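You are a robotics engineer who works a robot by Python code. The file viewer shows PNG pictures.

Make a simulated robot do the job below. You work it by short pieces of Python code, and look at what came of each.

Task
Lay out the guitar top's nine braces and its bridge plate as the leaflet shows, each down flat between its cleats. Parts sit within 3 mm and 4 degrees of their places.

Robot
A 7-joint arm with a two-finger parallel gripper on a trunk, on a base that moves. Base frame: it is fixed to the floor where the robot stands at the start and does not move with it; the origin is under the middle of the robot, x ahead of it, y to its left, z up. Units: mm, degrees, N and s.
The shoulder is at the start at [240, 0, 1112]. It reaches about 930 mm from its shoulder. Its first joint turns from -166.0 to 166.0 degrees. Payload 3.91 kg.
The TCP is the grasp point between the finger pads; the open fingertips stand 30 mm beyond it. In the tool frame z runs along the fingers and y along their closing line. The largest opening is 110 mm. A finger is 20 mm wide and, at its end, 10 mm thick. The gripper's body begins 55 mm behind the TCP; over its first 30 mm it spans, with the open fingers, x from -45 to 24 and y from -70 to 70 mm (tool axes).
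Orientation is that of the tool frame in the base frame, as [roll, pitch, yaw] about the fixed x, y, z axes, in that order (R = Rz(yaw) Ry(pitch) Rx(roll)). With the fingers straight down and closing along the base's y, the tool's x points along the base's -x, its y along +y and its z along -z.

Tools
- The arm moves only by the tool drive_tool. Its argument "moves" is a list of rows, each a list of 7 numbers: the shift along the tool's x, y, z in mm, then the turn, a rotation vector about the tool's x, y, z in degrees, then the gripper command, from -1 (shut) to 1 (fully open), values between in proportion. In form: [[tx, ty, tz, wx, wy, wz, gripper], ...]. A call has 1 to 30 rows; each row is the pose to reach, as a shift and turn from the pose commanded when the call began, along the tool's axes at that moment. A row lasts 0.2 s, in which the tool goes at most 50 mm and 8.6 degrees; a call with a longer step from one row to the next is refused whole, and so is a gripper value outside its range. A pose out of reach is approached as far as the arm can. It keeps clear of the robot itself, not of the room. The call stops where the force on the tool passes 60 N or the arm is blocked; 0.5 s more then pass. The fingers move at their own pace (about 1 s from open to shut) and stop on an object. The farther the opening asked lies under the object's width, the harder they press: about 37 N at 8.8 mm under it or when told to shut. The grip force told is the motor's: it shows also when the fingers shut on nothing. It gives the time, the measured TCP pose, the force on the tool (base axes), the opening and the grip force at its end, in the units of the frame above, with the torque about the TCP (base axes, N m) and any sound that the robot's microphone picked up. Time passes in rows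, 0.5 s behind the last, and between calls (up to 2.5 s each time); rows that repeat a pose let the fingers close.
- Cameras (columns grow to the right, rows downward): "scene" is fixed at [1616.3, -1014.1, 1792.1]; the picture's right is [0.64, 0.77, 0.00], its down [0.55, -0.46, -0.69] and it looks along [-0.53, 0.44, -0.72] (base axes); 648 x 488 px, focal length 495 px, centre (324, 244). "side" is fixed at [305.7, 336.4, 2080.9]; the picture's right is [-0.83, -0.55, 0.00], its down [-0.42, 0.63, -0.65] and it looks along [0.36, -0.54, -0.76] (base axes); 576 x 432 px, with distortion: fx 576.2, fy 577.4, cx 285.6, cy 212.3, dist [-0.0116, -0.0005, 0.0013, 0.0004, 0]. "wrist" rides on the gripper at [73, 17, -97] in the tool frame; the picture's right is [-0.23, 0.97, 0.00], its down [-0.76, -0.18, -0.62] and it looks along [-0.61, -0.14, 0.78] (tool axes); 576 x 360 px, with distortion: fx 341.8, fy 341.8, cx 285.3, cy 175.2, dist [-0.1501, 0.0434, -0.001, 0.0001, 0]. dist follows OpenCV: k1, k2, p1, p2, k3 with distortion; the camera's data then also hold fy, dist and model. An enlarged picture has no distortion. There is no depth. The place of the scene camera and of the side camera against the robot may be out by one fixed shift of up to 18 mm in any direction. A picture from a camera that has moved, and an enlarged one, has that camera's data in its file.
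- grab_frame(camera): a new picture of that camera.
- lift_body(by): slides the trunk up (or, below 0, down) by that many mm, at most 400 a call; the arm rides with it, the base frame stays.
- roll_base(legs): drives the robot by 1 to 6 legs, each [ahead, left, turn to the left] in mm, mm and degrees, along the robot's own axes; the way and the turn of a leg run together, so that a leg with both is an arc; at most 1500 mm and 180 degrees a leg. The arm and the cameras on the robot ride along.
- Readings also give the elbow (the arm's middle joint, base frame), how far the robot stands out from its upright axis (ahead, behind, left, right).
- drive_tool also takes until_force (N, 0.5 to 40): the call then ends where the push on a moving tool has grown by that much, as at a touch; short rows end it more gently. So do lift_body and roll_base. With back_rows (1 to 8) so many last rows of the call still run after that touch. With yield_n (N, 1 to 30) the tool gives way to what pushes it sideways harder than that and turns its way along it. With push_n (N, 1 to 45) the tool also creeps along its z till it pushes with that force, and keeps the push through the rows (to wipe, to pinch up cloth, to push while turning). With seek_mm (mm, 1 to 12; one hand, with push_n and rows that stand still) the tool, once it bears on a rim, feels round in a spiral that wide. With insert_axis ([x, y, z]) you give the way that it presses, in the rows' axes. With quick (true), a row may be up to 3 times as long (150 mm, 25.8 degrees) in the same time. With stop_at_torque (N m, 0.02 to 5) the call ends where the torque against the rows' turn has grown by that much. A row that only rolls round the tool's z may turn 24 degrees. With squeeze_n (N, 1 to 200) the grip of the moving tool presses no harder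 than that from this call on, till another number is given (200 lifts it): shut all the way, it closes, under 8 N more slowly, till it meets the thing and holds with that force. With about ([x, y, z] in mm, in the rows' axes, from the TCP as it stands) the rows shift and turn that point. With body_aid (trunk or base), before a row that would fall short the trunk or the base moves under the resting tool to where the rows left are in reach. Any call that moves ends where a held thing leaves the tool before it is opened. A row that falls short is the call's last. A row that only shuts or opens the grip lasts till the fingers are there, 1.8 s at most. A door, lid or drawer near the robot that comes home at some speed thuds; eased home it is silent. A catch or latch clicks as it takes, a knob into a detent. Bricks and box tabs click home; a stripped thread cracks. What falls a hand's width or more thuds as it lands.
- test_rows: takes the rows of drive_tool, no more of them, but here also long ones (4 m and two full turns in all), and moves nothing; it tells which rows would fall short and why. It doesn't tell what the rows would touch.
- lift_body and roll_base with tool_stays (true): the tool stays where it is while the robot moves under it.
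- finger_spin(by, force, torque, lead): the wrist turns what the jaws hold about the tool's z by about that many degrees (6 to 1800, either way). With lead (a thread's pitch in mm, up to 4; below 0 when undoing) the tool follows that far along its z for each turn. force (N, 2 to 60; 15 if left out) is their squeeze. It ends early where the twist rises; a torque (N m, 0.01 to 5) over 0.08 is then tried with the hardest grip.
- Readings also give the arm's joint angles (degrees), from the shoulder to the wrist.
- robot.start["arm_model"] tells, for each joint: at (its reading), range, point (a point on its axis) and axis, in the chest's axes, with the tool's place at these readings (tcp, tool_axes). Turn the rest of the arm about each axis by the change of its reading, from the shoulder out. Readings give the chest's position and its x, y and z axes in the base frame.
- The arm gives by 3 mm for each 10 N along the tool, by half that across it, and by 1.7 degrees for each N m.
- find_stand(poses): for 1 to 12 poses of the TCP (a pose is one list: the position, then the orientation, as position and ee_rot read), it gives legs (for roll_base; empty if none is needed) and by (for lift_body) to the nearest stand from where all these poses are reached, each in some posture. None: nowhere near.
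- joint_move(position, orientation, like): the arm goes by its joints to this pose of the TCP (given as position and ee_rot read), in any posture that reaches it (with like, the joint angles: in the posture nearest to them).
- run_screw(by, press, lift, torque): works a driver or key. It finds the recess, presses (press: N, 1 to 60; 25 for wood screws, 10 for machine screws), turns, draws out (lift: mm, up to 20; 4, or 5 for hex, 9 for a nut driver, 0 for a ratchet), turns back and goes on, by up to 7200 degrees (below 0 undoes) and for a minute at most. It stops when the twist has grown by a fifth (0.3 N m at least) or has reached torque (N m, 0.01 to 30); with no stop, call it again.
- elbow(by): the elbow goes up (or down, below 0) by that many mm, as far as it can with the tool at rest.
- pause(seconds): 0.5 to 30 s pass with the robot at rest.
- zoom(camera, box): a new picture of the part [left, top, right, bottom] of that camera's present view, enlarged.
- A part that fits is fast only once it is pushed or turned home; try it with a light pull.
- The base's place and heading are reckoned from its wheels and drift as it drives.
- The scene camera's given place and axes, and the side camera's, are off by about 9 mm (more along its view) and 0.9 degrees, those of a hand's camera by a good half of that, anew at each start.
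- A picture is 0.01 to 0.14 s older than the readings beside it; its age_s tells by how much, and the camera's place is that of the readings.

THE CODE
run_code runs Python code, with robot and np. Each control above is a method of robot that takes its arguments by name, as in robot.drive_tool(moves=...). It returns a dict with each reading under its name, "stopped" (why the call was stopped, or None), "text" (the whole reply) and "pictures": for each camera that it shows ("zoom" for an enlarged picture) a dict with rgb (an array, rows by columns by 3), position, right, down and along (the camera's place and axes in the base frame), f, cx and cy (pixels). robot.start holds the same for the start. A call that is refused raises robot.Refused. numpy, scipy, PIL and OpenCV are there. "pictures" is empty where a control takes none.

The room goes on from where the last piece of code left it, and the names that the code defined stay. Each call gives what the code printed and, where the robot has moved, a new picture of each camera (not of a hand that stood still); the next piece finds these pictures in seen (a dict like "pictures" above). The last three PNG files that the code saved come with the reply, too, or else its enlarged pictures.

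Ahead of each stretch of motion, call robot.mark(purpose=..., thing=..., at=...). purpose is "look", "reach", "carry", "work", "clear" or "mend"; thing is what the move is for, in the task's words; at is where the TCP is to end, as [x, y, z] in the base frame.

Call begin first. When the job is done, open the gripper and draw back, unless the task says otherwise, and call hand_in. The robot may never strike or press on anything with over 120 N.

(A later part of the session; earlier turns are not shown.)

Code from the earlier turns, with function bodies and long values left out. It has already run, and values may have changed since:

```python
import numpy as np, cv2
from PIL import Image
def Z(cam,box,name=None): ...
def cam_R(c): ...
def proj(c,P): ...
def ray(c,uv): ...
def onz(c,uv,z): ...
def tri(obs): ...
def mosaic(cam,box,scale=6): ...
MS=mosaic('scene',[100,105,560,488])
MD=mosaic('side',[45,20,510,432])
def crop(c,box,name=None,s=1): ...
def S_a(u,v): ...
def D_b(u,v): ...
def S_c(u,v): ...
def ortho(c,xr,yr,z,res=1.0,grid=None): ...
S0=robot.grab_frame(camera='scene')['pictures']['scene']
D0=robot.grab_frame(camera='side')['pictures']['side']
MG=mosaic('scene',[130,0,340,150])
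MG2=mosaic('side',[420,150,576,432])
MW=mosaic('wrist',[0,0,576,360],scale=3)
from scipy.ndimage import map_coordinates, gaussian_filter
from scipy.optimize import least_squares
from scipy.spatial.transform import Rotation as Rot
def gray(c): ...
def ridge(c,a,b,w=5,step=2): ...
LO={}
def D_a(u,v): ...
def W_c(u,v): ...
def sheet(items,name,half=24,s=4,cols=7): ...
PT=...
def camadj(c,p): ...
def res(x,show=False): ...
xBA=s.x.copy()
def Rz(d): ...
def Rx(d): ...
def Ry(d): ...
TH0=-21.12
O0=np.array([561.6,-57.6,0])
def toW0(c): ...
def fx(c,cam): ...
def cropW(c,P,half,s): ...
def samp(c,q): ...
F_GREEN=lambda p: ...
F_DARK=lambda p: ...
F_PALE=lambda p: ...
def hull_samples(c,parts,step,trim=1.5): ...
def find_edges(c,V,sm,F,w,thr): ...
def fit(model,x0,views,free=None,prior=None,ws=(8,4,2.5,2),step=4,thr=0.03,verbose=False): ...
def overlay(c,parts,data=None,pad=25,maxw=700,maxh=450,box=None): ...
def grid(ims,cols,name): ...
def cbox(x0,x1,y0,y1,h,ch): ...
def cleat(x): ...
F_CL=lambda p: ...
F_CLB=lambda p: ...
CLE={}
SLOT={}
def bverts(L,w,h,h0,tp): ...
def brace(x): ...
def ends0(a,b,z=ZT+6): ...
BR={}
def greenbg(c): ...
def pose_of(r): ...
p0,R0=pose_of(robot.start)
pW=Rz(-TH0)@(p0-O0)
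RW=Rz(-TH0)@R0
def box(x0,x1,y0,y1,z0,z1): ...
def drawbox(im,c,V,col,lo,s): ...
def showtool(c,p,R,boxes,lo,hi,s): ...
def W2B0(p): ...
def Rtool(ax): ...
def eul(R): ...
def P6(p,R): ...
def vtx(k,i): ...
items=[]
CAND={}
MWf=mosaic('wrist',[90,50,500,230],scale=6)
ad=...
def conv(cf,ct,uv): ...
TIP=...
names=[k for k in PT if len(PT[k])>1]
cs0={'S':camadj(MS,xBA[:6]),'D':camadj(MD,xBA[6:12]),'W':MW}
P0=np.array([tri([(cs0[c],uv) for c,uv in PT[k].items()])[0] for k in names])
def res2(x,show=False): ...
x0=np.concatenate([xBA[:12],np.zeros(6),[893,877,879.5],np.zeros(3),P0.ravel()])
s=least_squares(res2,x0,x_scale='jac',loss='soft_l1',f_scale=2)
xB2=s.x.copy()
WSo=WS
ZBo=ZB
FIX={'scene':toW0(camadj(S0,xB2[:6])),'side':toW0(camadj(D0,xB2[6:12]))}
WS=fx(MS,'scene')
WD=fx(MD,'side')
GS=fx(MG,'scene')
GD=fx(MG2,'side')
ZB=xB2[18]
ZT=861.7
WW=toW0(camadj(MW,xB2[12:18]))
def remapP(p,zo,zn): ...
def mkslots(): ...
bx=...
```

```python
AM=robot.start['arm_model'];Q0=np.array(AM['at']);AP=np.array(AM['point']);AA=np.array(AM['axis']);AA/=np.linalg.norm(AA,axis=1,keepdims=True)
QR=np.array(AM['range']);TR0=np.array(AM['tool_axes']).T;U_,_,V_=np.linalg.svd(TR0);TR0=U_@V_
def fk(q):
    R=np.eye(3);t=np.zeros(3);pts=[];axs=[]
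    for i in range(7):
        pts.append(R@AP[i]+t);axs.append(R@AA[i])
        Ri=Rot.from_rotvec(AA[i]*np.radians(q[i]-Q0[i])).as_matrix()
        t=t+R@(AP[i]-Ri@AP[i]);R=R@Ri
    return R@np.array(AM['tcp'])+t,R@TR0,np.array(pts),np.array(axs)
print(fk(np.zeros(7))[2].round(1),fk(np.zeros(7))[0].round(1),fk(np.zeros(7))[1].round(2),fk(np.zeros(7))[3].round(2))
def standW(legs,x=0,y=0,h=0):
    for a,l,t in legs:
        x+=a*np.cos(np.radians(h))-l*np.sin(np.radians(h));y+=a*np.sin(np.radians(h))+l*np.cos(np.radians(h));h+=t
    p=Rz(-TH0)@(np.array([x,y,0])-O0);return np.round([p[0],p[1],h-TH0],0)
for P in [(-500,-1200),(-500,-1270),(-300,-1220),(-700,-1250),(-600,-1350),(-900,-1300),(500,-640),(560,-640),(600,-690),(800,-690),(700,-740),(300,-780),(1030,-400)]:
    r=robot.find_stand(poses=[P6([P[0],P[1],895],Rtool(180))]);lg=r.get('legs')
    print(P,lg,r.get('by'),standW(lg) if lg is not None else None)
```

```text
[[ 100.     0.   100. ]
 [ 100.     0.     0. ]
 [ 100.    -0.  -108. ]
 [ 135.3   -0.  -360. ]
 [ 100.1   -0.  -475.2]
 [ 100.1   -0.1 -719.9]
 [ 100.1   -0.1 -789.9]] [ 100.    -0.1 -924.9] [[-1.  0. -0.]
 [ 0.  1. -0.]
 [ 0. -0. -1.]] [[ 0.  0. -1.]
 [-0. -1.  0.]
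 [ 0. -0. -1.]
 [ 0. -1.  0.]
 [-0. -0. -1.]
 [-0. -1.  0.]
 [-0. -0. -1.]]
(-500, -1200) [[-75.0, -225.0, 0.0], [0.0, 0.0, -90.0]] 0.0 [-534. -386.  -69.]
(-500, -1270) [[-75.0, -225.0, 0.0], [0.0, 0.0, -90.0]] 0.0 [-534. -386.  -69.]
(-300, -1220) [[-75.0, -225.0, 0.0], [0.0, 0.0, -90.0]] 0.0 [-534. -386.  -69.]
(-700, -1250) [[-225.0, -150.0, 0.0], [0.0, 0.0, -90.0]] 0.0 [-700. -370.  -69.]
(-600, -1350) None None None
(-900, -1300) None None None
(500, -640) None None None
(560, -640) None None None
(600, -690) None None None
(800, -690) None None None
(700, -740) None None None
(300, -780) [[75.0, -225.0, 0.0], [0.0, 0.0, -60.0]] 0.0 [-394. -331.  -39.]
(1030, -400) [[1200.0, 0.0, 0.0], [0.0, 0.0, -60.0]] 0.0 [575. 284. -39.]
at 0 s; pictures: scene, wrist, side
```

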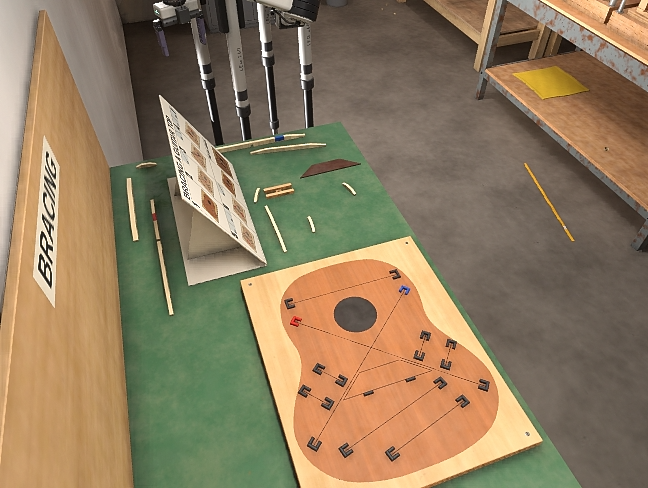

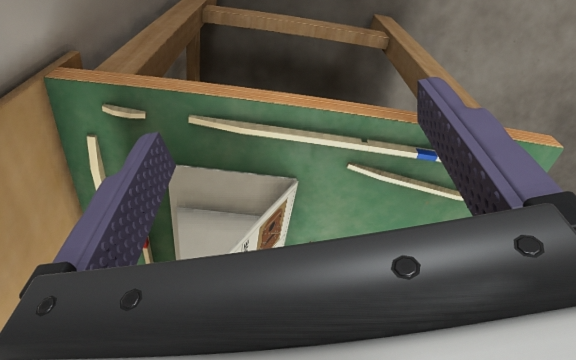

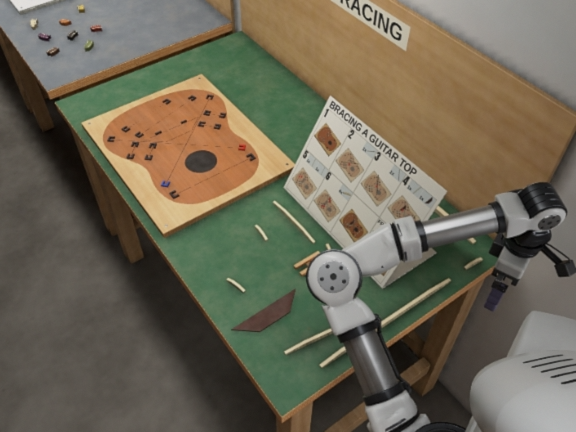

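```python
print('wall',onz(GD,np.array([[92,1102],[250,1272]])/.8,0).round(0))
print('back leg foot',onz(WD,D_a(985,980),0).round(0),onz(WD,D_a(1030,935),0).round(0))
print('front leg foot (wrist)',onz(WW,np.array([W_c(1022,20),W_c(1070,26),W_c(1010,55)]),0).round(0))
print('back board foot',onz(WS,np.array([S_c(46,299),S_c(75,690),S_c(104,1075)]),ZT-1).round(1))
print('back board top',tri([(fx(S0,'scene'),(44,10)),(fx(D0,'side'),(576,117))]))
print('stretcher',tri([(WD,D_a(1022,838)),(WW,W_c(540,15))]))
Image.fromarray(ortho(fx(D0,'side'),[-700,2300],[-1000,1200],0,3,200)).save('a.png')
Image.fromarray(ortho(fx(S0,'scene'),[-1800,1200],[-1000,1700],0,3,200)).save('b.png')
```

```text
wall [[  28. -755.    0.]
 [-138. -753.    0.]]
back leg foot [  19. -656.    0.] [  25. -715.    0.]
front leg foot (wrist) [[  22.  -99.    0.]
 [  20.  -38.    0.]
 [  64. -102.    0.]]
back board foot [[  -8.5 -728.4  860.7]
 [ 341.7 -729.2  860.7]
 [ 595.1 -729.6  860.7]]
back board top (array([  -2.76526343, -731.16122614, 1317.70135742]), [np.float64(1.909086524822151), np.float64(1.9090865248224413)])
stretcher (array([  35.32331452, -640.40037098,  260.47818823]), [np.float64(4.27983620268154), np.float64(4.279836202681558)])
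at 0 s; pictures: a.png, b.png
```

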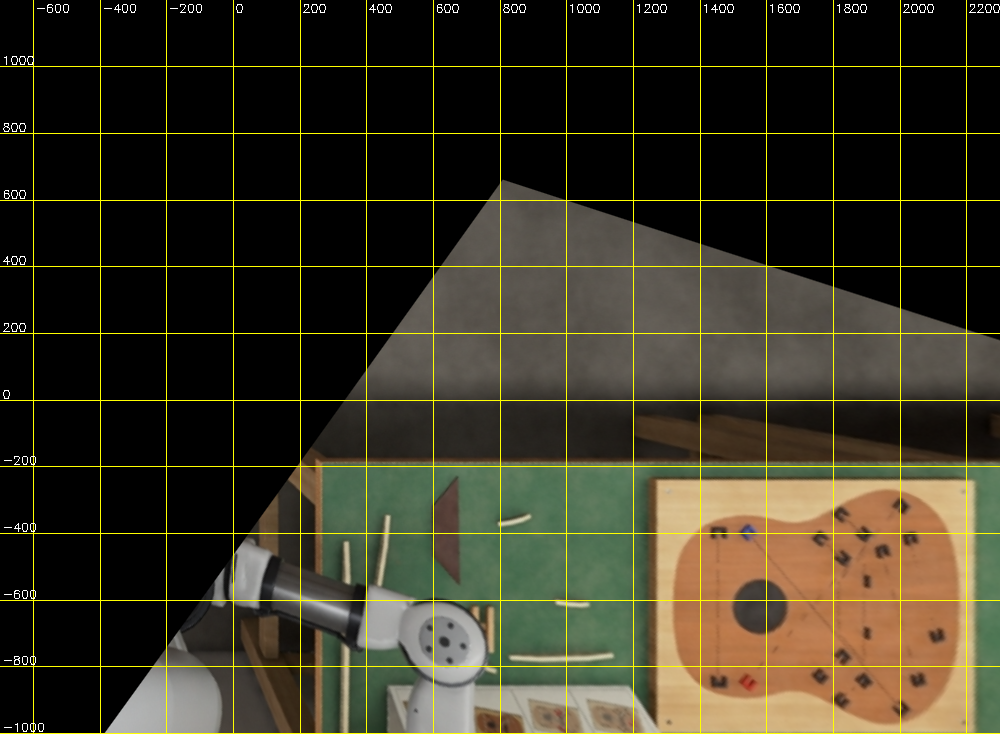

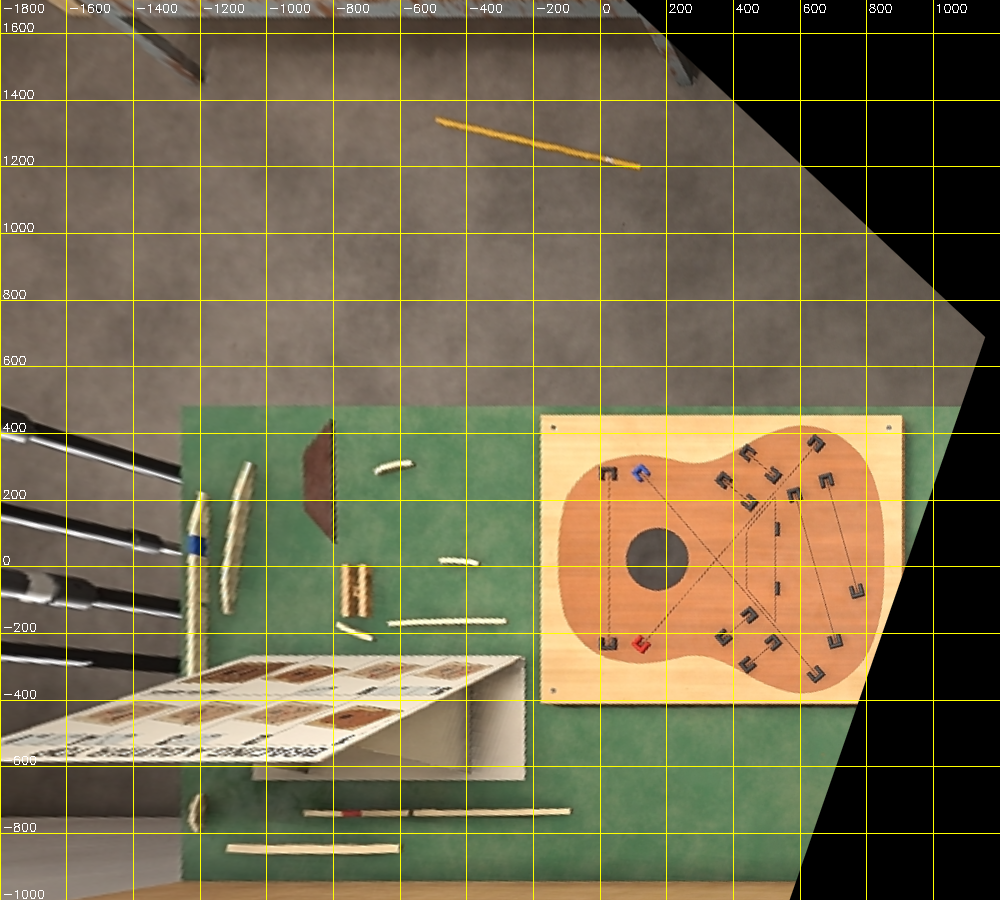

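```python
from scipy.spatial.transform import Slerp
class St: pass
ST=St();ST.R=Rz(-TH0);ST.t=-Rz(-TH0)@O0;ST.r=robot.start;ST.cmd=pose_of(robot.start);ST.g=1.0;LOG=[]
def B2W(p,R): return ST.R@p+ST.t,ST.R@R
def W2B(p,R): return ST.R.T@(np.array(p,float)-ST.t),ST.R.T@R
def cur(): return B2W(*pose_of(ST.r))
def cmdW(): return B2W(*ST.cmd)
def chestW(r=None):
    r=r or ST.r;return B2W(np.array(r['chest position']),np.array(r['chest axes']).T)
def baseW():
    x,y,h=ST.r['robot x, y, heading'];p,R=B2W(np.array([x,y,0.]),Rz(h));return np.array([p[0],p[1],np.degrees(np.arctan2(R[1,0],R[0,0]))])
def chest_at(u,v,h,z): return np.array([u,v,z])+Rz(h)@[140,0,0],Rz(h)
def ik(p,R,ch,q0,elz=None,it=60):
    pc=ch[1].T@(p-ch[0]);Rc=ch[1].T@R;q=np.array(q0,float)
    for _ in range(it):
        t,Rt,pts,axs=fk(q);e=np.r_[pc-t,200*Rot.from_matrix(Rc@Rt.T).as_rotvec()]
        J=np.vstack([np.cross(axs,t-pts).T,200*axs.T])
        if elz is not None:
            Je=np.cross(axs,pts[3]-pts)[:,2]*(np.arange(7)<3);J=np.vstack([J,.05*Je]);e=np.r_[e,.05*(elz-ch[0][2]-pts[3][2])]
        act=np.ones(7,bool)
        for _2 in range(3):
            Ja=J*act;dq=np.degrees(Ja.T@np.linalg.solve(Ja@Ja.T+4*np.eye(len(e)),e));dq*=min(1,8/np.abs(dq).max()) if np.abs(dq).max()>0 else 1
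            bad=((q+dq<QR[:,0])&(q<=QR[:,0]+1e-6))|((q+dq>QR[:,1])&(q>=QR[:,1]-1e-6))
            if not (bad&act).any(): break
            act&=~bad
        q=np.clip(q+dq,QR[:,0],QR[:,1])
        if np.abs(dq).max()<.01: break
    return q,np.linalg.norm(e[:6])
def d_leaf(P):
    a=np.array([-381.,866]);b=np.array([-532.,1124]);t=np.clip((P[:,1:]-a)@(b-a)/((b-a)@(b-a)),0,1)
    d=np.linalg.norm(P[:,1:]-a-t[:,None]*(b-a),axis=1);du=np.maximum(0,np.maximum(106-P[:,0],P[:,0]-525))
    return np.hypot(d,du)-2
def d_back(P): return np.where(P[:,2]<1318,P[:,1]+729.5,np.minimum(np.hypot(P[:,1]+729.5,P[:,2]-1318),P[:,1]+754))
def boxpts(x0,x1,y0,y1,z0,z1,s=12):
    g=[np.linspace(a,b,max(2,int(np.ceil((b-a)/s))+1)) for a,b in((x0,x1),(y0,y1),(z0,z1))];return np.stack(np.meshgrid(*g),-1).reshape(-1,3)
def handpts(w): return np.vstack([boxpts(-24,24,-55,55,-100,-55),boxpts(-45,-24,-15,15,-100,-58),boxpts(60,103,-3,38,-130,-88),boxpts(-35,35,-35,35,-170,-100),boxpts(-13,13,-w/2-16,w/2+16,-66,8),boxpts(-10,10,-w/2-10,w/2+10,8,30)])
def clear(q,ch,w=30):
    t,Rt,pts,axs=fk(q);Wp=pts@ch[1].T+ch[0];H=(handpts(w)@Rt.T+t)@ch[1].T+ch[0];o={}
    for nm,i,j,rad in(('upper',1,3,55),('fore',3,5,42)):
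        P=Wp[i]+np.linspace(0,1,25)[:,None]*(Wp[j]-Wp[i]);o[nm]=(round(d_leaf(P).min()-rad),round(d_back(P).min()-rad))
    o['hand']=(round(d_leaf(H).min()),round(d_back(H).min()));o['elbow']=Wp[3].round(0)
    return o
def sim(poses,ch,q,w=30,every=4):
    for i,(p,R) in enumerate(poses):
        q,e=ik(p,R,ch,q)
        if i%every==0 or i==len(poses)-1: print(p.round(0),q.round(0),round(e,1),clear(q,ch,w))
    return q
def gcmd(w): return float(np.clip(w/55-1,-1,1))
def plan(wps,start=None,g0=None,sm=0.5):
    # wps: (p,R,grip or None,speed mm/s) ; corners and ends are blended
    p,R=start or cmdW();g=ST.g if g0 is None else g0;T=[0];Ps=[p];Rs=[R];Gs=[g]
    for w in wps:
        p2=np.array(w[0],float);R2=w[1];g2=g if w[2] is None else w[2];v=w[3]
        ang=np.degrees(Rot.from_matrix(R.T@R2).magnitude())
        T.append(T[-1]+max(np.linalg.norm(p2-p)/v,ang/39,w[4] if len(w)>4 else .02));Ps.append(p2);Rs.append(R2);Gs.append(g2);p,R,g=p2,R2,g2
    n=int(np.ceil((T[-1]+sm)/.2-1e-6));k=(n*.2-sm)/T[-1];T=np.array(T)*k;sl=Slerp(T,Rot.from_matrix(np.array(Rs)));Ps=np.array(Ps);out=[]
    for i in range(1,n+1):
        ts=np.clip(i*.2-np.linspace(0,sm,21),0,T[-1])
        out.append((np.array([np.interp(ts,T,Ps[:,j]).mean() for j in range(3)]),sl(ts).mean().as_matrix(),float(np.interp(ts,T,Gs).mean())))
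    return out
def rows_of(seq):
    p0_,R0_=cmdW();return [[float(x) for x in np.r_[R0_.T@(p-p0_),np.degrees(Rot.from_matrix(R0_.T@R).as_rotvec()),np.clip(g,-1,1)]] for p,R,g in seq]
def yawof(R): return np.degrees(np.arctan2(R[1,0],R[0,0]))
def report():
    r=ST.r;p,R=cur();pc,Rc=cmdW()
    print('t',r['t'],'stopped',r['stopped'],'| W',p.round(1),'yaw',round(yawof(R),2),'z-axis',np.degrees(R[:2,2]).round(2),'| err',(p-pc).round(1),np.degrees(Rot.from_matrix(R@Rc.T).as_rotvec()).round(2))
    print('  F',r['contact_force'],'T',r['ft_torque'],'w',r['width'],'gf',r['grasp_force'],'q',r['joint angles'],'elbowW',(ST.R@np.array(r['elbow'])+ST.t).round(0),'chest z',r['chest position'][2],'base',baseW().round(1))
    for l in r['text'].split('\n'):
        if l.split(':')[0] not in('t','position','ee_rot','contact_force','ft_torque','width','grasp_force','joint angles','elbow','trunk travel left (down, up)','robot x, y, heading','stands out','chest position','chest axes'): print('  >>',l)
def go(seq,quiet=False,**kw):
    while seq:
        part,seq=seq[:30],seq[30:]
        r=robot.drive_tool(moves=rows_of(part),**kw);ST.r=r;ST.g=part[-1][2];LOG.append(r['text'])
        ST.cmd=pose_of(r) if r['stopped'] else W2B(*part[-1][:2])
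        if r['stopped']: break
    if not quiet or r['stopped']: report()
    return r
def mark(purpose,thing,p): robot.mark(purpose=purpose,thing=thing,at=[round(float(x),1) for x in W2B(p,np.eye(3))[0]])
def lineposes(a,b,n):
    sl=Slerp([0,1],Rot.from_matrix(np.array([a[1],b[1]])));return [(a[0]+(b[0]-a[0])*s,sl(s).as_matrix()) for s in np.linspace(0,1,n+1)[1:]]
b0=baseW();print(b0)
ch=chest_at(*b0,1162);a=(cur()[0]+[0,0,50],cur()[1]);b=(np.array([170,-490,1203.]),Rtool(187))
q=sim(lineposes(a,b,8),ch,Q0)
E=np.array([-375,-360,-32.])
for s_ in np.linspace(0,1,9)[1:]:
    ch=chest_at(*(b0+(E-b0)*s_),1162);q,e=ik(*b,ch,q);print(q.round(0),round(e,1),clear(q,ch))
c=(np.array([380,-622,1190.]),Rtool(180.4));d=(np.array([393,-622,894.]),Rtool(180.4))
q=sim(lineposes(b,c,8)+lineposes(c,d,8),ch,q,every=2)
for ez in(1200,1250,1300,1350):
    qq,e=ik(*d,ch,q,ez);print(ez,qq.round(0),round(e,1),clear(qq,ch))
```

```text
[-545.19677518 -149.38087672   20.92      ]
[ -92. -440. 1203.] [ 23. 111.  68. 103.  64. 105.  48.] 0.0 {'upper': (407, 565), 'fore': (310, 262), 'hand': (199, 230), 'elbow': array([  10., -110., 1300.])}
[  58. -468. 1203.] [ 27. 108.  74.  77.  75. 109.  79.] 0.0 {'upper': (378, 542), 'fore': (249, 234), 'hand': (70, 202), 'elbow': array([  13., -132., 1282.])}
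[ 170. -490. 1203.] [ 39. 109.  80.  43.  84. 110. 109.] 0.0 {'upper': (325, 472), 'fore': (233, 214), 'hand': (50, 182), 'elbow': array([  -9., -202., 1282.])}
[ 19. 107.  75.  66.  79. 110.  99.] 0.0 {'upper': (333, 498), 'fore': (234, 214), 'hand': (50, 182), 'elbow': array([  46., -176., 1278.])}
[  2. 106.  71.  81.  76. 111.  93.] 0.0 {'upper': (332, 505), 'fore': (234, 214), 'hand': (50, 182), 'elbow': array([  80., -167., 1272.])}
[-14. 104.  66.  93.  74. 112.  89.] 0.0 {'upper': (315, 451), 'fore': (232, 214), 'hand': (50, 182), 'elbow': array([ 101., -166., 1263.])}
[-29. 102.  62. 102.  71. 114.  87.] 0.0 {'upper': (289, 397), 'fore': (229, 214), 'hand': (50, 182), 'elbow': array([ 112., -170., 1251.])}
[-44. 100.  59. 109.  68. 115.  88.] 0.0 {'upper': (263, 343), 'fore': (228, 214), 'hand': (50, 182), 'elbow': array([ 110., -173., 1244.])}
[-60. 100.  57. 114.  65. 115.  91.] 0.0 {'upper': (240, 290), 'fore': (227, 214), 'hand': (50, 182), 'elbow': array([  95., -177., 1243.])}
[-75.  99.  55. 118.  63. 115.  96.] 0.0 {'upper': (219, 238), 'fore': (225, 214), 'hand': (50, 182), 'elbow': array([  69., -185., 1241.])}
[-91.  99.  54. 120.  62. 115. 103.] 0.0 {'upper': (203, 187), 'fore': (223, 214), 'hand': (50, 182), 'elbow': array([  34., -200., 1241.])}
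[ 196. -506. 1201.] [-87. 100.  57. 116.  64. 114. 104.] 0.0 {'upper': (194, 187), 'fore': (215, 198), 'hand': (45, 166), 'elbow': array([  54., -216., 1244.])}
[ 249. -540. 1198.] [-79. 101.  61. 106.  69. 113. 109.] 0.0 {'upper': (176, 187), 'fore': (199, 166), 'hand': (42, 133), 'elbow': array([  90., -253., 1250.])}
[ 301. -572. 1195.] [-71. 103.  66.  96.  74. 112. 114.] 0.0 {'upper': (153, 187), 'fore': (182, 135), 'hand': (42, 101), 'elbow': array([ 121., -295., 1255.])}
[ 354. -606. 1192.] [-62. 104.  70.  83.  78. 111. 121.] 0.0 {'upper': (127, 187), 'fore': (163, 105), 'hand': (59, 68), 'elbow': array([ 146., -344., 1259.])}
[ 382. -622. 1153.] [-58. 101.  73.  79.  82. 108. 124.] 0.0 {'upper': (110, 187), 'fore': (132, 73), 'hand': (61, 52), 'elbow': array([ 159., -362., 1241.])}
[ 385. -622. 1079.] [-60.  95.  78.  83.  86. 103. 123.] 0.0 {'upper': (103, 187), 'fore': (83, 66), 'hand': (34, 52), 'elbow': array([ 161., -350., 1202.])}
[ 388. -622. 1005.] [-61.  90.  82.  85.  91.  97. 123.] 0.0 {'upper': (94, 187), 'fore': (26, 66), 'hand': (38, 52), 'elbow': array([ 161., -344., 1164.])}
[ 391. -622.  931.] [-61.  84.  87.  85.  96.  92. 124.] 0.0 {'upper': (82, 187), 'fore': (-35, 66), 'hand': (57, 52), 'elbow': array([ 159., -345., 1127.])}
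[ 393. -622.  894.] [-61.  81.  90.  84.  98.  89. 125.] 0.0 {'upper': (75, 187), 'fore': (-44, 66), 'hand': (76, 52), 'elbow': array([ 158., -347., 1109.])}
1200 [-58.  98. 109.  84.  80.  73. 125.] 0.0 {'upper': (96, 187), 'fore': (-35, 66), 'hand': (76, 52), 'elbow': array([ 165., -360., 1200.])}
1250 [-54. 107. 121.  84.  67.  63. 128.] 0.0 {'upper': (101, 187), 'fore': (-16, 66), 'hand': (76, 52), 'elbow': array([ 164., -386., 1250.])}
1300 [-45. 117. 138.  84.  49.  52. 136.] 0.0 {'upper': (106, 187), 'fore': (5, 66), 'hand': (76, 52), 'elbow': array([ 159., -434., 1300.])}
1350 [-40. 120. 147.  84.  39.  48. 141.] 0.1 {'upper': (109, 187), 'fore': (14, 66), 'hand': (76, 52), 'elbow': array([ 154., -461., 1318.])}
at 0 s; pictures: none, as the robot has not moved
```

```python
qd=q.copy()
for cu,cv in((-365,-385),):
  for h in(-40,-50,-60,-70,-80):
    for gu in(393,340):
        ch=chest_at(cu,cv,h,1165);d=(np.array([gu,-622,894.]),Rtool(180.4));sh=ch[0]+ch[1]@[100,0,0];o=[]
        for ez in(1130,1200,1250,1300,1350):
            qq,e=ik(*d,ch,qd,ez,it=200);c_=clear(qq,ch);o.append((int(c_['elbow'][1]),int(c_['elbow'][2]),c_['fore'][0],round(e)))
        print(h,gu,sh.round(0),round(np.linalg.norm(sh-d[0]-[0,0,205])),o,qq.round(0))
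```

```text
-40 393 [-181. -539. 1165.] 584 [(-369, 1130, -41, 0), (-382, 1200, -31, 0), (-407, 1250, -13, 0), (-454, 1300, 9, 0), (-483, 1319, 19, 0)] [-53. 120. 147.  84.  39.  48. 146.]
-40 340 [-181. -539. 1165.] 532 [(-338, 1130, -41, 0), (-349, 1200, -35, 0), (-371, 1250, -19, 0), (-409, 1300, 0, 0), (-464, 1343, 18, 0)] [-58. 124. 143.  97.  46.  44. 138.]
-50 393 [-211. -569. 1165.] 610 [(-401, 1130, -40, 0), (-415, 1200, -27, 0), (-443, 1250, -5, 0), (-501, 1300, 20, 0), (-502, 1301, 21, 0)] [-65. 117. 147.  76.  38.  52. 152.]
-50 340 [-211. -569. 1165.] 557 [(-366, 1130, -43, 0), (-377, 1200, -32, 0), (-400, 1250, -14, 0), (-441, 1300, 6, 0), (-491, 1342, 25, 6)] [-68. 124. 147.  92.  41.  43. 146.]
-60 393 [-245. -593. 1165.] 642 [(-441, 1130, -41, 0), (-456, 1200, -19, 0), (-491, 1250, 8, 0), (-524, 1275, 22, 0), (-524, 1275, 22, 0)] [-75. 112. 147.  66.  37.  56. 158.]
-60 340 [-245. -593. 1165.] 589 [(-398, 1130, -41, 0), (-410, 1200, -27, 0), (-436, 1250, -7, 0), (-485, 1300, 16, 0), (-508, 1315, 24, 0)] [-78. 119. 147.  82.  39.  49. 152.]
-70 393 [-283. -611. 1165.] 679 [(-492, 1130, -44, 0), (-512, 1200, -1, 0), (-551, 1237, 25, 0), (-551, 1238, 25, 0), (-551, 1238, 25, 1)] [-83. 106. 147.  52.  36.  63. 164.]
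-70 340 [-283. -611. 1165.] 627 [(-436, 1130, -42, 0), (-449, 1200, -20, 0), (-480, 1250, 4, 0), (-527, 1288, 25, 0), (-527, 1288, 25, 0)] [-88. 115. 147.  71.  38.  54. 158.]
-80 393 [-323. -621. 1165.] 719 [(-584, 1130, 15, 0), (-597, 1171, 33, 2), (-596, 1172, 33, 2), (-596, 1172, 32, 2), (-595, 1173, 32, 2)] [-87.  96. 147.  27.  34.  73. 172.]
-80 340 [-323. -621. 1165.] 667 [(-481, 1130, -43, 0), (-499, 1200, -6, 0), (-546, 1250, 25, 0), (-549, 1252, 26, 0), (-549, 1252, 26, 0)] [-95. 109. 147.  57.  36.  60. 163.]
at 0 s; pictures: none, as the robot has not moved
```

```python
def clear(q,ch,w=30):
    t,Rt,pts,axs=fk(q);Wp=pts@ch[1].T+ch[0];H=(handpts(w)@Rt.T+t)@ch[1].T+ch[0];o={}
    s=np.linspace(0,1,25)[:,None]
    segs={'upper':[(Wp[1],Wp[3],55)],'fore':[(Wp[3],Wp[4],48),(Wp[4],Wp[4]+(Wp[5]-Wp[4])*.2,42),(Wp[4],Wp[5],31),(Wp[5]+(Wp[4]-Wp[5])*.27,Wp[5],44)]}
    for nm,L in segs.items():
        o[nm]=(round(min(d_leaf(a+s*(b-a)).min()-r for a,b,r in L)),round(min(d_back(a+s*(b-a)).min()-r for a,b,r in L)))
    o['hand']=(round(d_leaf(H).min()),round(d_back(H).min()));o['elbow']=Wp[3].round(0)
    return o
d=(np.array([393,-622,894.]),Rtool(180.4))
for h in(-50,-60,-70):
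    ch=chest_at(-365,-385,h,1165);o=[]
    for ez in(1130,1200,1250,1300):
        qq,e=ik(*d,ch,qd,ez,it=200);c_=clear(qq,ch);o.append((int(c_['elbow'][1]),int(c_['elbow'][2]),c_['fore'],round(e)))
    print('L',h,o)
qr=np.array([60,85,-90,85,-95,90,-30.])
for cu,cv,h in((-380,-300,0),(-380,-340,0),(-380,-370,-10),(-380,-250,0),(-390,-330,15)):
  for d in((np.array([393,-622,894.]),Rtool(180.4)),(np.array([202,-662,894.]),Rtool(180))):
    ch=chest_at(cu,cv,h,1165);o=[]
    for ez in(1080,1130,1200,1250,1300):
        qq,e=ik(*d,ch,qr,ez,it=200);c_=clear(qq,ch);o.append((int(c_['elbow'][1]),int(c_['elbow'][2]),c_['fore'],min(c_['upper']),round(e)))
    print('R',cu,cv,h,o,qq.round(0))
```

```text
L -50 [(-401, 1130, (-33, 64), 0), (-415, 1200, (-17, 64), 0), (-443, 1250, (5, 64), 0), (-501, 1300, (21, 64), 0)]
L -60 [(-441, 1130, (-31, 64), 0), (-456, 1200, (-9, 64), 0), (-491, 1250, (17, 64), 0), (-524, 1275, (24, 64), 0)]
L -70 [(-492, 1130, (-44, 64), 0), (-512, 1200, (-2, 64), 0), (-551, 1237, (28, 64), 0), (-551, 1238, (28, 64), 0)]
R -380 -300 0 [(-620, 1148, (47, 37), 54, 12), (-621, 1133, (52, 35), 53, 17), (-621, 1142, (51, 35), 53, 18), (-620, 1158, (48, 37), 54, 14), (-617, 1189, (48, 39), 58, 15)] [  67.   96. -108.   73.  -81.   74. -172.]
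R -380 -300 0 [(-661, 1173, (85, -4), 13, 10), (-660, 1137, (84, -2), 14, 9), (-659, 1206, (86, -2), 15, 9), (-661, 1189, (85, -3), 14, 10), (-654, 1241, (84, 2), 21, 9)] [  95.  104. -111.  104.  -82.   66. -172.]
R -380 -340 0 [(-646, 1080, (47, 20), 28, 0), (-655, 1130, (47, 14), 19, 0), (-648, 1200, (47, 19), 27, 0), (-638, 1229, (47, 27), 37, 0), (-636, 1233, (46, 29), 39, 1)] [  61.  103. -119.   77.  -69.   66. -172.]
R -380 -340 0 [(-691, 1080, (86, -23), -17, 0), (-700, 1130, (86, -29), -25, 0), (-700, 1200, (86, -30), -26, 0), (-691, 1250, (86, -23), -17, 0), (-673, 1300, (86, -10), 1, 0)] [  88.  115. -121.  109.  -73.   54. -171.]
R -380 -370 -10 [(-710, 1080, (47, -28), -35, 0), (-718, 1130, (47, -36), -43, 0), (-710, 1200, (47, -29), -36, 0), (-690, 1250, (47, -8), -15, 0), (-649, 1300, (47, 24), 25, 0)] [  39.  116. -137.   85.  -51.   53. -170.]
R -380 -370 -10 [(-763, 1080, (86, -82), -89, 0), (-772, 1130, (86, -90), -97, 0), (-771, 1200, (86, -90), -97, 0), (-762, 1250, (86, -80), -87, 0), (-743, 1300, (86, -61), -68, 0)] [  76.  115. -118.  118.  -78.   55. -158.]
R -380 -250 0 [(-580, 1145, (29, 55), 55, 52), (-580, 1143, (28, 56), 54, 51), (-580, 1150, (30, 55), 55, 53), (-579, 1149, (29, 56), 54, 52), (-578, 1147, (25, 64), 51, 46)] [  71.   88.  -96.   69.  -94.   81. -172.]
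R -380 -250 0 [(-609, 1203, (75, 30), 65, 38), (-610, 1181, (76, 30), 64, 38), (-604, 1239, (64, 42), 70, 30), (-608, 1214, (73, 33), 66, 35), (-608, 1216, (70, 36), 67, 31)] [  97.  100. -108.   99.  -88.   71. -172.]
R -390 -330 15 [(-588, 1143, (34, 54), 56, 46), (-588, 1141, (34, 55), 56, 47), (-588, 1148, (35, 54), 57, 47), (-588, 1148, (34, 55), 57, 47), (-587, 1146, (32, 59), 54, 43)] [  82.   88.  -96.   67.  -94.   82. -172.]
R -390 -330 15 [(-629, 1188, (81, 20), 46, 27), (-630, 1164, (83, 18), 45, 30), (-628, 1198, (78, 21), 46, 23), (-630, 1157, (74, 22), 45, 24), (-626, 1213, (79, 22), 48, 26)] [ 109.   99. -107.   98.  -86.   71. -172.]
at 0 s; pictures: none, as the robot has not moved
```

```python
def after_base(r,stays=False):
    old=pose_of(ST.r);ST.r=r;LOG.append(r['text']);ST.cmd=pose_of(r);report()
mark('reach','red X brace',[393,-630,894])
after_base(robot.lift_body(by=50))
seq=plan([((170,-500,1200),Rtool(187),gcmd(60),200)])
print(robot.test_rows(moves=rows_of(seq))['text'])
qq,e=ik(*seq[-1][:2],chestW(),ST.r['joint angles']);print('predicted',qq.round(0),clear(qq,chestW()))
r=go(seq)
```

```text
t 1.2 stopped None | W [-130.8 -432.5 1202.5] yaw -158.88 z-axis [-0.09 -0.04] | err [0. 0. 0.] [0. 0. 0.]
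  F [-0.1, -0.1, -0.4] T [0.03, 0.0, 0.02] w 110.0 gf 0.0 q [24.1, 111.8, 67.3, 107.3, 61.7, 103.4, 40.8] elbowW [   7. -110. 1310.] chest z 1162.8 base [-545.2 -149.4   20.9]
every row is in reach
predicted [ 42. 108.  81.  40.  84. 110. 110.] {'upper': (316, 460), 'fore': (227, 201), 'hand': (44, 172), 'elbow': array([ -15., -215., 1281.])}
t 4.2 stopped None | W [ 170.7 -501.4 1201.7] yaw -172.98 z-axis [ 0.12 -0.19] | err [ 0.7 -1.4  1.7] [-0.19 -0.12  0.02]
  F [0.3, 0.4, 0.3] T [0.02, 0.02, 0.02] w 63.9 gf 0.1 q [42.2, 108.8, 82.1, 39.1, 83.8, 109.2, 110.6] elbowW [ -18. -217. 1282.] chest z 1162.9 base [-545.2 -149.4   20.9]
  >> joints allow a turn about the tool's z of: [60.0, -280.0]
at 4 s; pictures: scene, wrist, side
```

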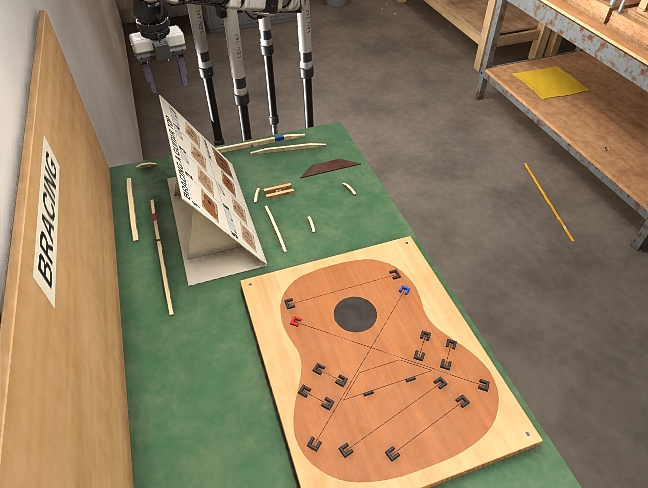

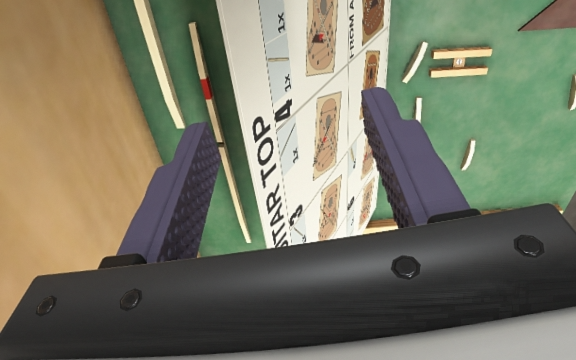

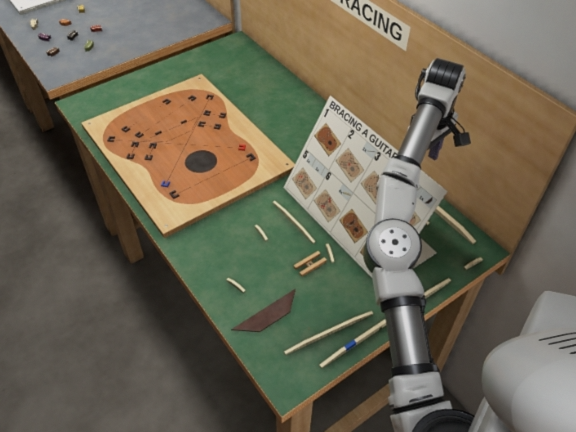

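```python
def he_from(c,p,R):
    Rc=cam_R(c).T;U,_,Vt=np.linalg.svd(Rc);Rc=U@Vt
    return R.T@(np.array(c['position'])-p),R.T@Rc
HE=he_from(camadj(MW,xB2[12:18]),p0,R0);print(HE[0])
def wcam(c,p,R):
    o=dict(c);Rc=R@HE[1];o.update(position=p+R@HE[0],right=Rc[:,0],down=Rc[:,1],along=Rc[:,2]);return o
def moved(c,x,piv):
    Rm=Rot.from_rotvec(np.radians(x[3:6])).as_matrix();o=dict(c)
    o.update(position=piv+Rm@(c['position']-piv)+x[:3],right=Rm@c['right'],down=Rm@c['down'],along=Rm@c['along']);return o
def hand_mask(c,p,R,w,grow=1.5):
    m=np.zeros(c['rgb'].shape[:2],np.uint8)
    for B in [box(-10-grow,10+grow,s*(w/2-grow),s*(w/2+11+grow),5,30+grow) for s in(1,-1)]+[box(-11-grow,11+grow,s*(w/2-grow),s*(w/2+16+grow),-55,12) for s in(1,-1)]+[box(-24,24+grow,-56,56,-75,-55+grow)]:
        uv=np.clip(proj(c,B@R.T+p),-1e4,1e4);cv2.fillConvexPoly(m,cv2.convexHull(uv.astype(np.int32)),1)
    return m
def mask_ok(m):
    def f(e,P):
        i=np.clip(e.round().astype(int),0,[m.shape[1]-1,m.shape[0]-1]);return m[i[:,1],i[:,0]]==0
    return f
def campose(c,objs,piv,mask=None,ws=(25,15,8,4,2.5),prior=(8,8,3,.5,.5,1),thr=.06,step=5):
    # objs: list of (parts,F); returns the shift and turn of the camera about piv
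    x=np.zeros(6)
    for w in ws:
        cc=moved(c,x,piv);cc['fl']=c.setdefault('fl',gaussian_filter(c['rgb'].astype(np.float32),(0.6,0.6,0)));Ps=[];Es=[];Ns=[]
        for parts,F in objs:
            V=np.vstack(parts)
            if ((V-cc['position'])@cc['along']).min()<20: continue
            sm=hull_samples(cc,parts,step)
            if len(sm)==0: continue
            e,ok=find_edges(cc,V,sm,F,w,thr);P=V[sm[:,0].astype(int)]*(1-sm[:,2:3])+V[sm[:,1].astype(int)]*sm[:,2:3]
            if mask is not None: ok&=mask_ok(mask)(e,P)
            Ps.append(P[ok]);Es.append(e[ok]);Ns.append(sm[ok,3:5])
        Ps,Es,Ns=map(np.vstack,(Ps,Es,Ns))
        s=least_squares(lambda y:np.r_[((proj(moved(c,y,piv),Ps)-Es)*Ns).sum(1),y/np.array(prior)],x,loss='cauchy',f_scale=max(.7,w/4),x_scale='jac');x=s.x
    return x,dict(n=len(Ps),med=float(np.median(np.abs(s.fun))),E=Es)
def showfit(c,objs,E,name,s=0.9):
    im=c['rgb'].copy()
    for parts,F in objs:
        for V in parts:
            if ((V-c['position'])@c['along']).min()<20: continue
            cv2.polylines(im,[(cv2.convexHull(np.clip(proj(c,V),-1e4,1e4).astype(np.float32))*16).astype(np.int32)],True,(255,0,255),1,cv2.LINE_AA,4)
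    if E is not None:
        for p in E: cv2.circle(im,(int(round(p[0])),int(round(p[1]))),1,(0,255,255),-1)
    im=cv2.resize(im,None,fx=s,fy=s,interpolation=cv2.INTER_AREA if s<1 else cv2.INTER_CUBIC)
    if name: Image.fromarray(im).save(name)
    return im
MW1=mosaic('wrist',[0,0,576,270],scale=3);p,R=cur();c=wcam(MW1,p,R)
objs=[(brace(BR[k]),F_GREEN) for k in('red','cross','f1','f3','tone2','f2')]
x,inf=campose(c,objs,p,hand_mask(c,p,R,ST.r['width']));print(x.round(2),inf['n'],inf['med'])
showfit(moved(c,x,p),objs,inf['E'],'a.png')
CAL=[(pose_of(ST.r),ST.cmd,moved(c,x,p))]
MD1=fx(mosaic('side',[200,170,500,390]),'side');crop(MD1,[0,0,1800,1320],'b.png',0.85)
```

```text
[ 72.28277251  16.02219965 -96.64663649]
[-0.68 -1.55 -0.12  0.09  0.2  -0.1 ] 600 0.132277351495783
at 4 s; pictures: a.png, b.png
```

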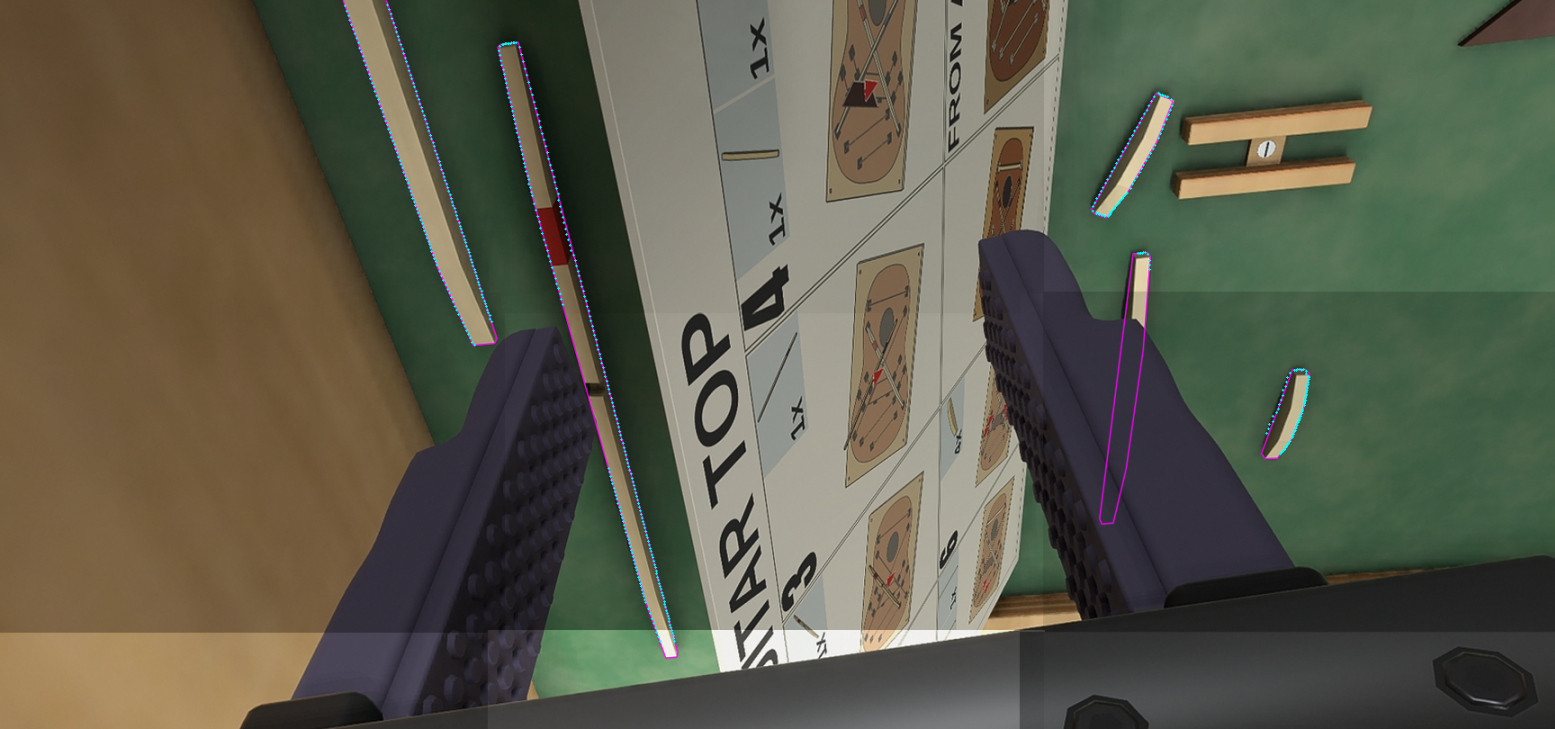

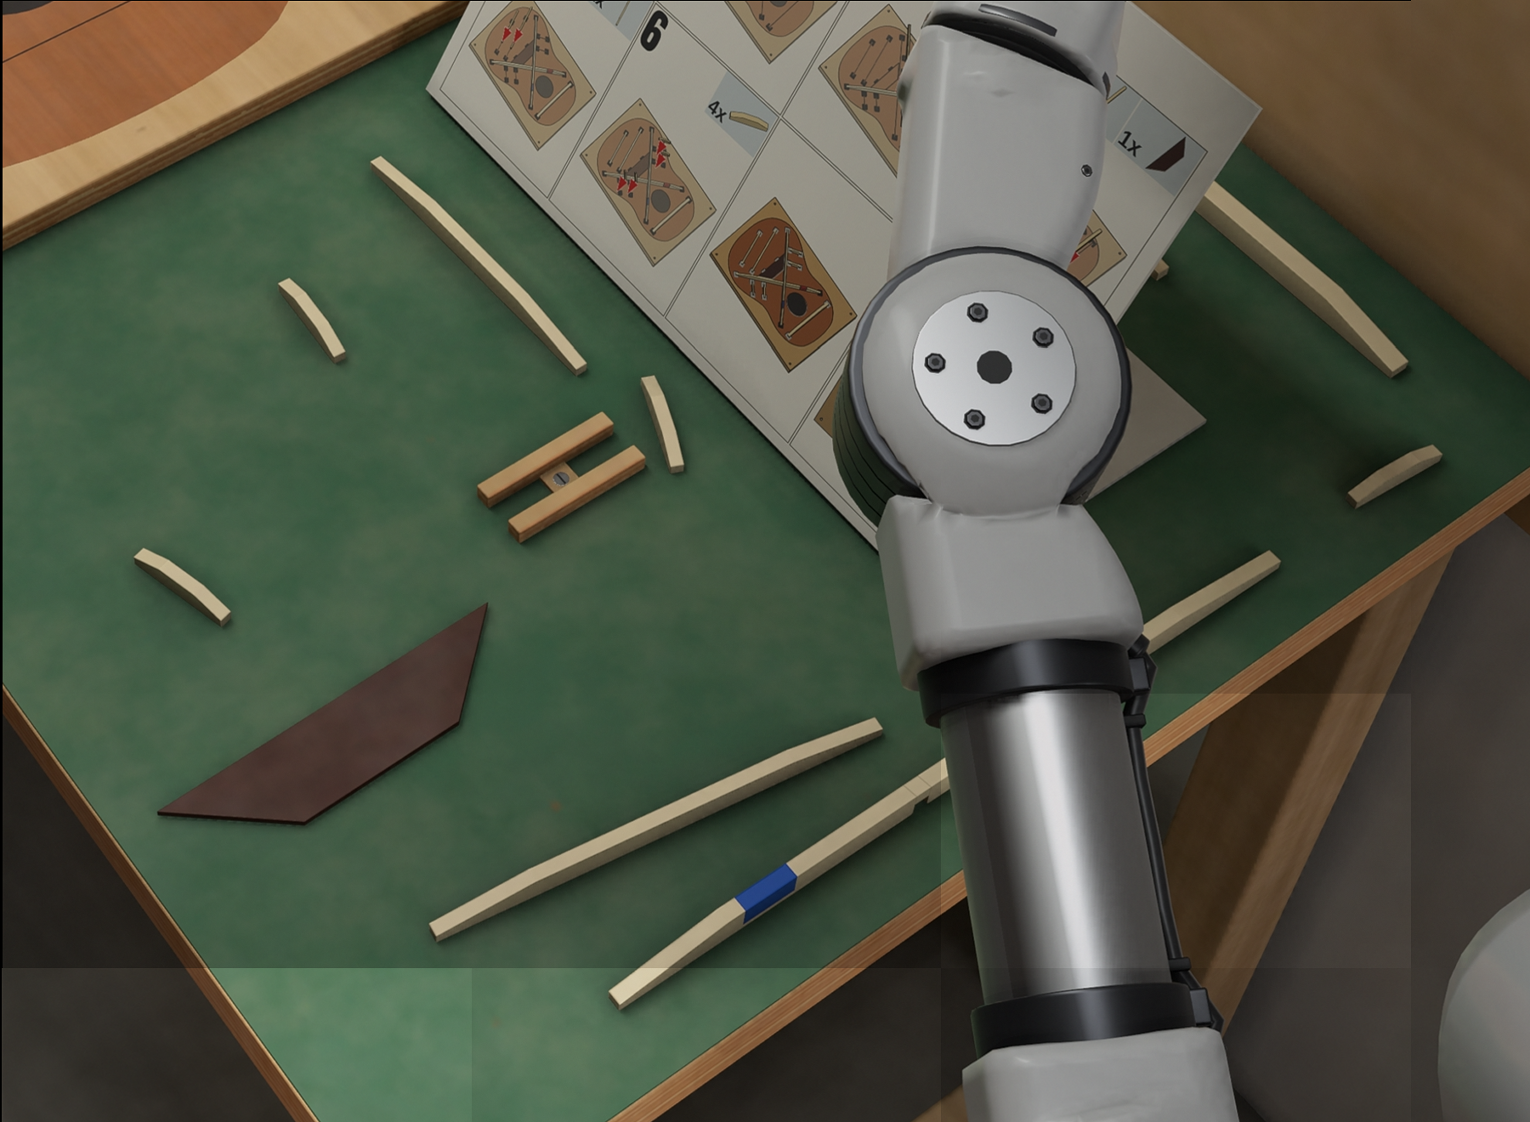

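```python
def leg_to(a,b):
    th=np.radians(b[2]-a[2]);d=Rz(-a[2])[:2,:2]@(np.array(b[:2],float)-a[:2])
    k=1 if abs(th)<1e-6 else (th/2)/np.sin(th/2);d=Rz(-np.degrees(th/2))[:2,:2]@d*k
    return [float(d[0]),float(d[1]),float(b[2]-a[2])]
def leg_path(a,leg,n=12):
    th=np.radians(leg[2]);o=[]
    for s in np.linspace(0,1,n+1)[1:]:
        k=s if abs(th)<1e-6 else np.sin(s*th/2)/(th/2);d=Rz(a[2]+s*leg[2]/2)[:2,:2]@np.array(leg[:2])*k;o.append(np.array([a[0]+d[0],a[1]+d[1],a[2]+s*leg[2]]))
    return o
E=np.array([-385,-380,-60.]);b0=baseW();leg=leg_to(b0,E);print(np.round(leg,1))
q=np.array(ST.r['joint angles'])
for b in leg_path(b0,leg,8):
    ch=chest_at(*b,1163);q,e=ik(*cmdW(),ch,q);print(b.round(0),q.round(0),round(e,1),clear(q,ch))
l1=[v*.35 for v in leg];print('expect',leg_path(b0,l1,1))
after_base(robot.roll_base(legs=[l1],tool_stays=True))
```

```text
[ 248.2 -178.2  -80.9]
[-509. -162.   11.] [ 15. 107.  76.  69.  78. 109.  95.] 0.0 {'upper': (329, 497), 'fore': (229, 201), 'hand': (44, 172), 'elbow': array([  63., -178., 1279.])}
[-476. -181.    1.] [ -6. 106.  70.  87.  74. 110.  88.] 0.0 {'upper': (324, 496), 'fore': (229, 201), 'hand': (44, 172), 'elbow': array([ 108., -169., 1272.])}
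[-447. -206.   -9.] [-27. 103.  64. 100.  72. 112.  84.] 0.0 {'upper': (296, 429), 'fore': (227, 201), 'hand': (44, 172), 'elbow': array([ 131., -171., 1259.])}
[-423. -235.  -20.] [-47. 100.  59. 109.  69. 115.  84.] 0.0 {'upper': (260, 359), 'fore': (223, 201), 'hand': (44, 172), 'elbow': array([ 130., -180., 1242.])}
[-404. -268.  -30.] [-69.  99.  57. 114.  66. 115.  91.] 0.0 {'upper': (237, 287), 'fore': (223, 201), 'hand': (44, 172), 'elbow': array([  96., -187., 1240.])}
[-391. -304.  -40.] [-90.  99.  57. 114.  66. 115. 101.] 0.0 {'upper': (226, 217), 'fore': (222, 201), 'hand': (44, 172), 'elbow': array([  41., -205., 1240.])}
[-385. -342.  -50.] [-109.  100.   59.  111.   68.  115.  114.] 0.0 {'upper': (229, 149), 'fore': (221, 201), 'hand': (44, 172), 'elbow': array([ -21., -240., 1241.])}
[-385. -380.  -60.] [-123.  100.   61.  103.   72.  115.  127.] 0.0 {'upper': (242, 87), 'fore': (218, 201), 'hand': (44, 172), 'elbow': array([ -77., -290., 1244.])}
expect [array([-452.53081171, -200.56835648,   -7.402     ])]
t 8.8 stopped None | W [ 170.1 -507.9 1200.6] yaw -173.88 z-axis [-0.09 -0.11] | err [0. 0. 0.] [0. 0. 0.]
  F [-0.1, 0.4, -0.3] T [0.04, 0.03, -0.03] w 59.9 gf 0.1 q [-22.1, 103.6, 65.4, 97.1, 72.1, 111.8, 84.6] elbowW [ 133. -180. 1263.] chest z 1163.6 base [-450.8 -202.5   -7.8]
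at 9 s; pictures: scene, wrist, side
```

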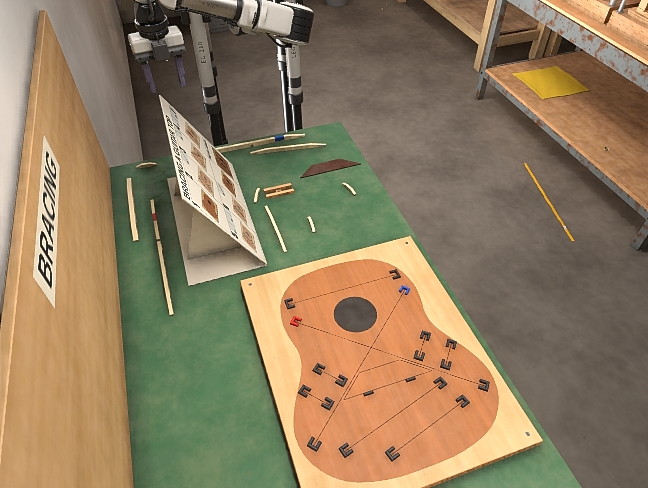

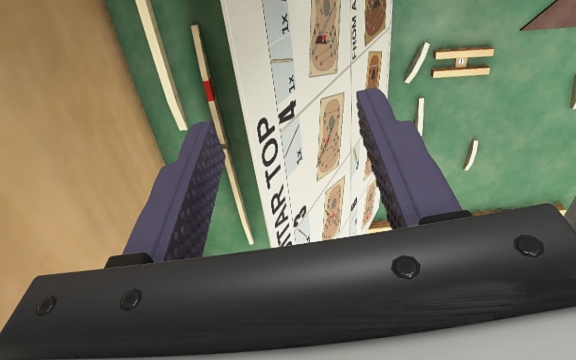

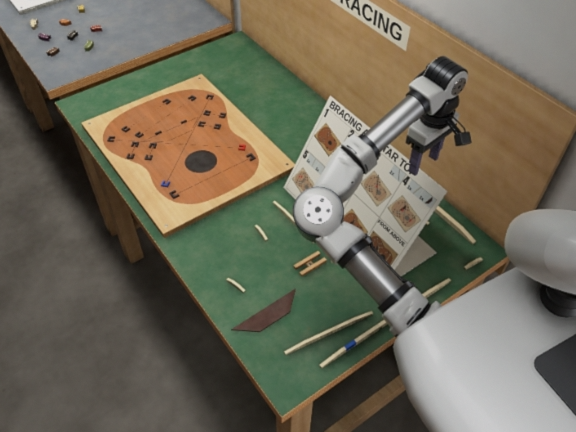

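```python
print(ST.r['stands out'])
D2=fx(seen['side'],'side');b1=baseW()
def robpts(b,P): return np.array(P,float)@Rz(b[2]).T+[b[0],b[1],0]
im=cv2.resize(D2['rgb'],None,fx=2,fy=2,interpolation=cv2.INTER_CUBIC)
for z,col in((1250,(255,0,0)),(1350,(0,255,0)),(1450,(0,0,255))):
    a=np.radians(np.arange(-120,121,4));uv=proj(D2,robpts(b1,np.c_[340*np.cos(a),340*np.sin(a),np.full(len(a),z)]))*2
    cv2.polylines(im,[uv.astype(np.int32)],False,col,1)
    uv=proj(D2,robpts(b1,[[0,0,z],[240,0,z],[340,0,z]]))*2;cv2.polylines(im,[uv.astype(np.int32)],False,col,1);cv2.circle(im,tuple(uv[1].astype(int)),4,col)
Image.fromarray(im).save('a.png')
for z in(1250,1300,1350,1400,1450,1500):
    P=onz(D2,np.array([[394,348],[440,320],[505,270],[505,235],[540,211],[420,420]]),z);print(z,((P-[b1[0],b1[1],0])@Rz(b1[2]))[:,:2].round(0).tolist())
z=Z('side',[340,200,440,280],'b.png')
```

```text
[703.0, 340.0, 340.0, 340.0]
1250 [[291.0, 131.0], [297.0, 36.0], [323.0, -125.0], [382.0, -178.0], [395.0, -276.0], [180.0, 163.0]]
1300 [[273.0, 152.0], [279.0, 64.0], [303.0, -87.0], [358.0, -137.0], [371.0, -230.0], [169.0, 183.0]]
1350 [[255.0, 174.0], [260.0, 91.0], [283.0, -50.0], [335.0, -97.0], [346.0, -184.0], [158.0, 202.0]]
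1400 [[237.0, 196.0], [242.0, 118.0], [263.0, -13.0], [311.0, -57.0], [322.0, -137.0], [147.0, 222.0]]
1450 [[219.0, 217.0], [224.0, 146.0], [243.0, 24.0], [288.0, -16.0], [298.0, -91.0], [136.0, 241.0]]
1500 [[201.0, 239.0], [206.0, 173.0], [223.0, 61.0], [264.0, 24.0], [274.0, -44.0], [124.0, 261.0]]
at 9 s; pictures: a.png, b.png
```

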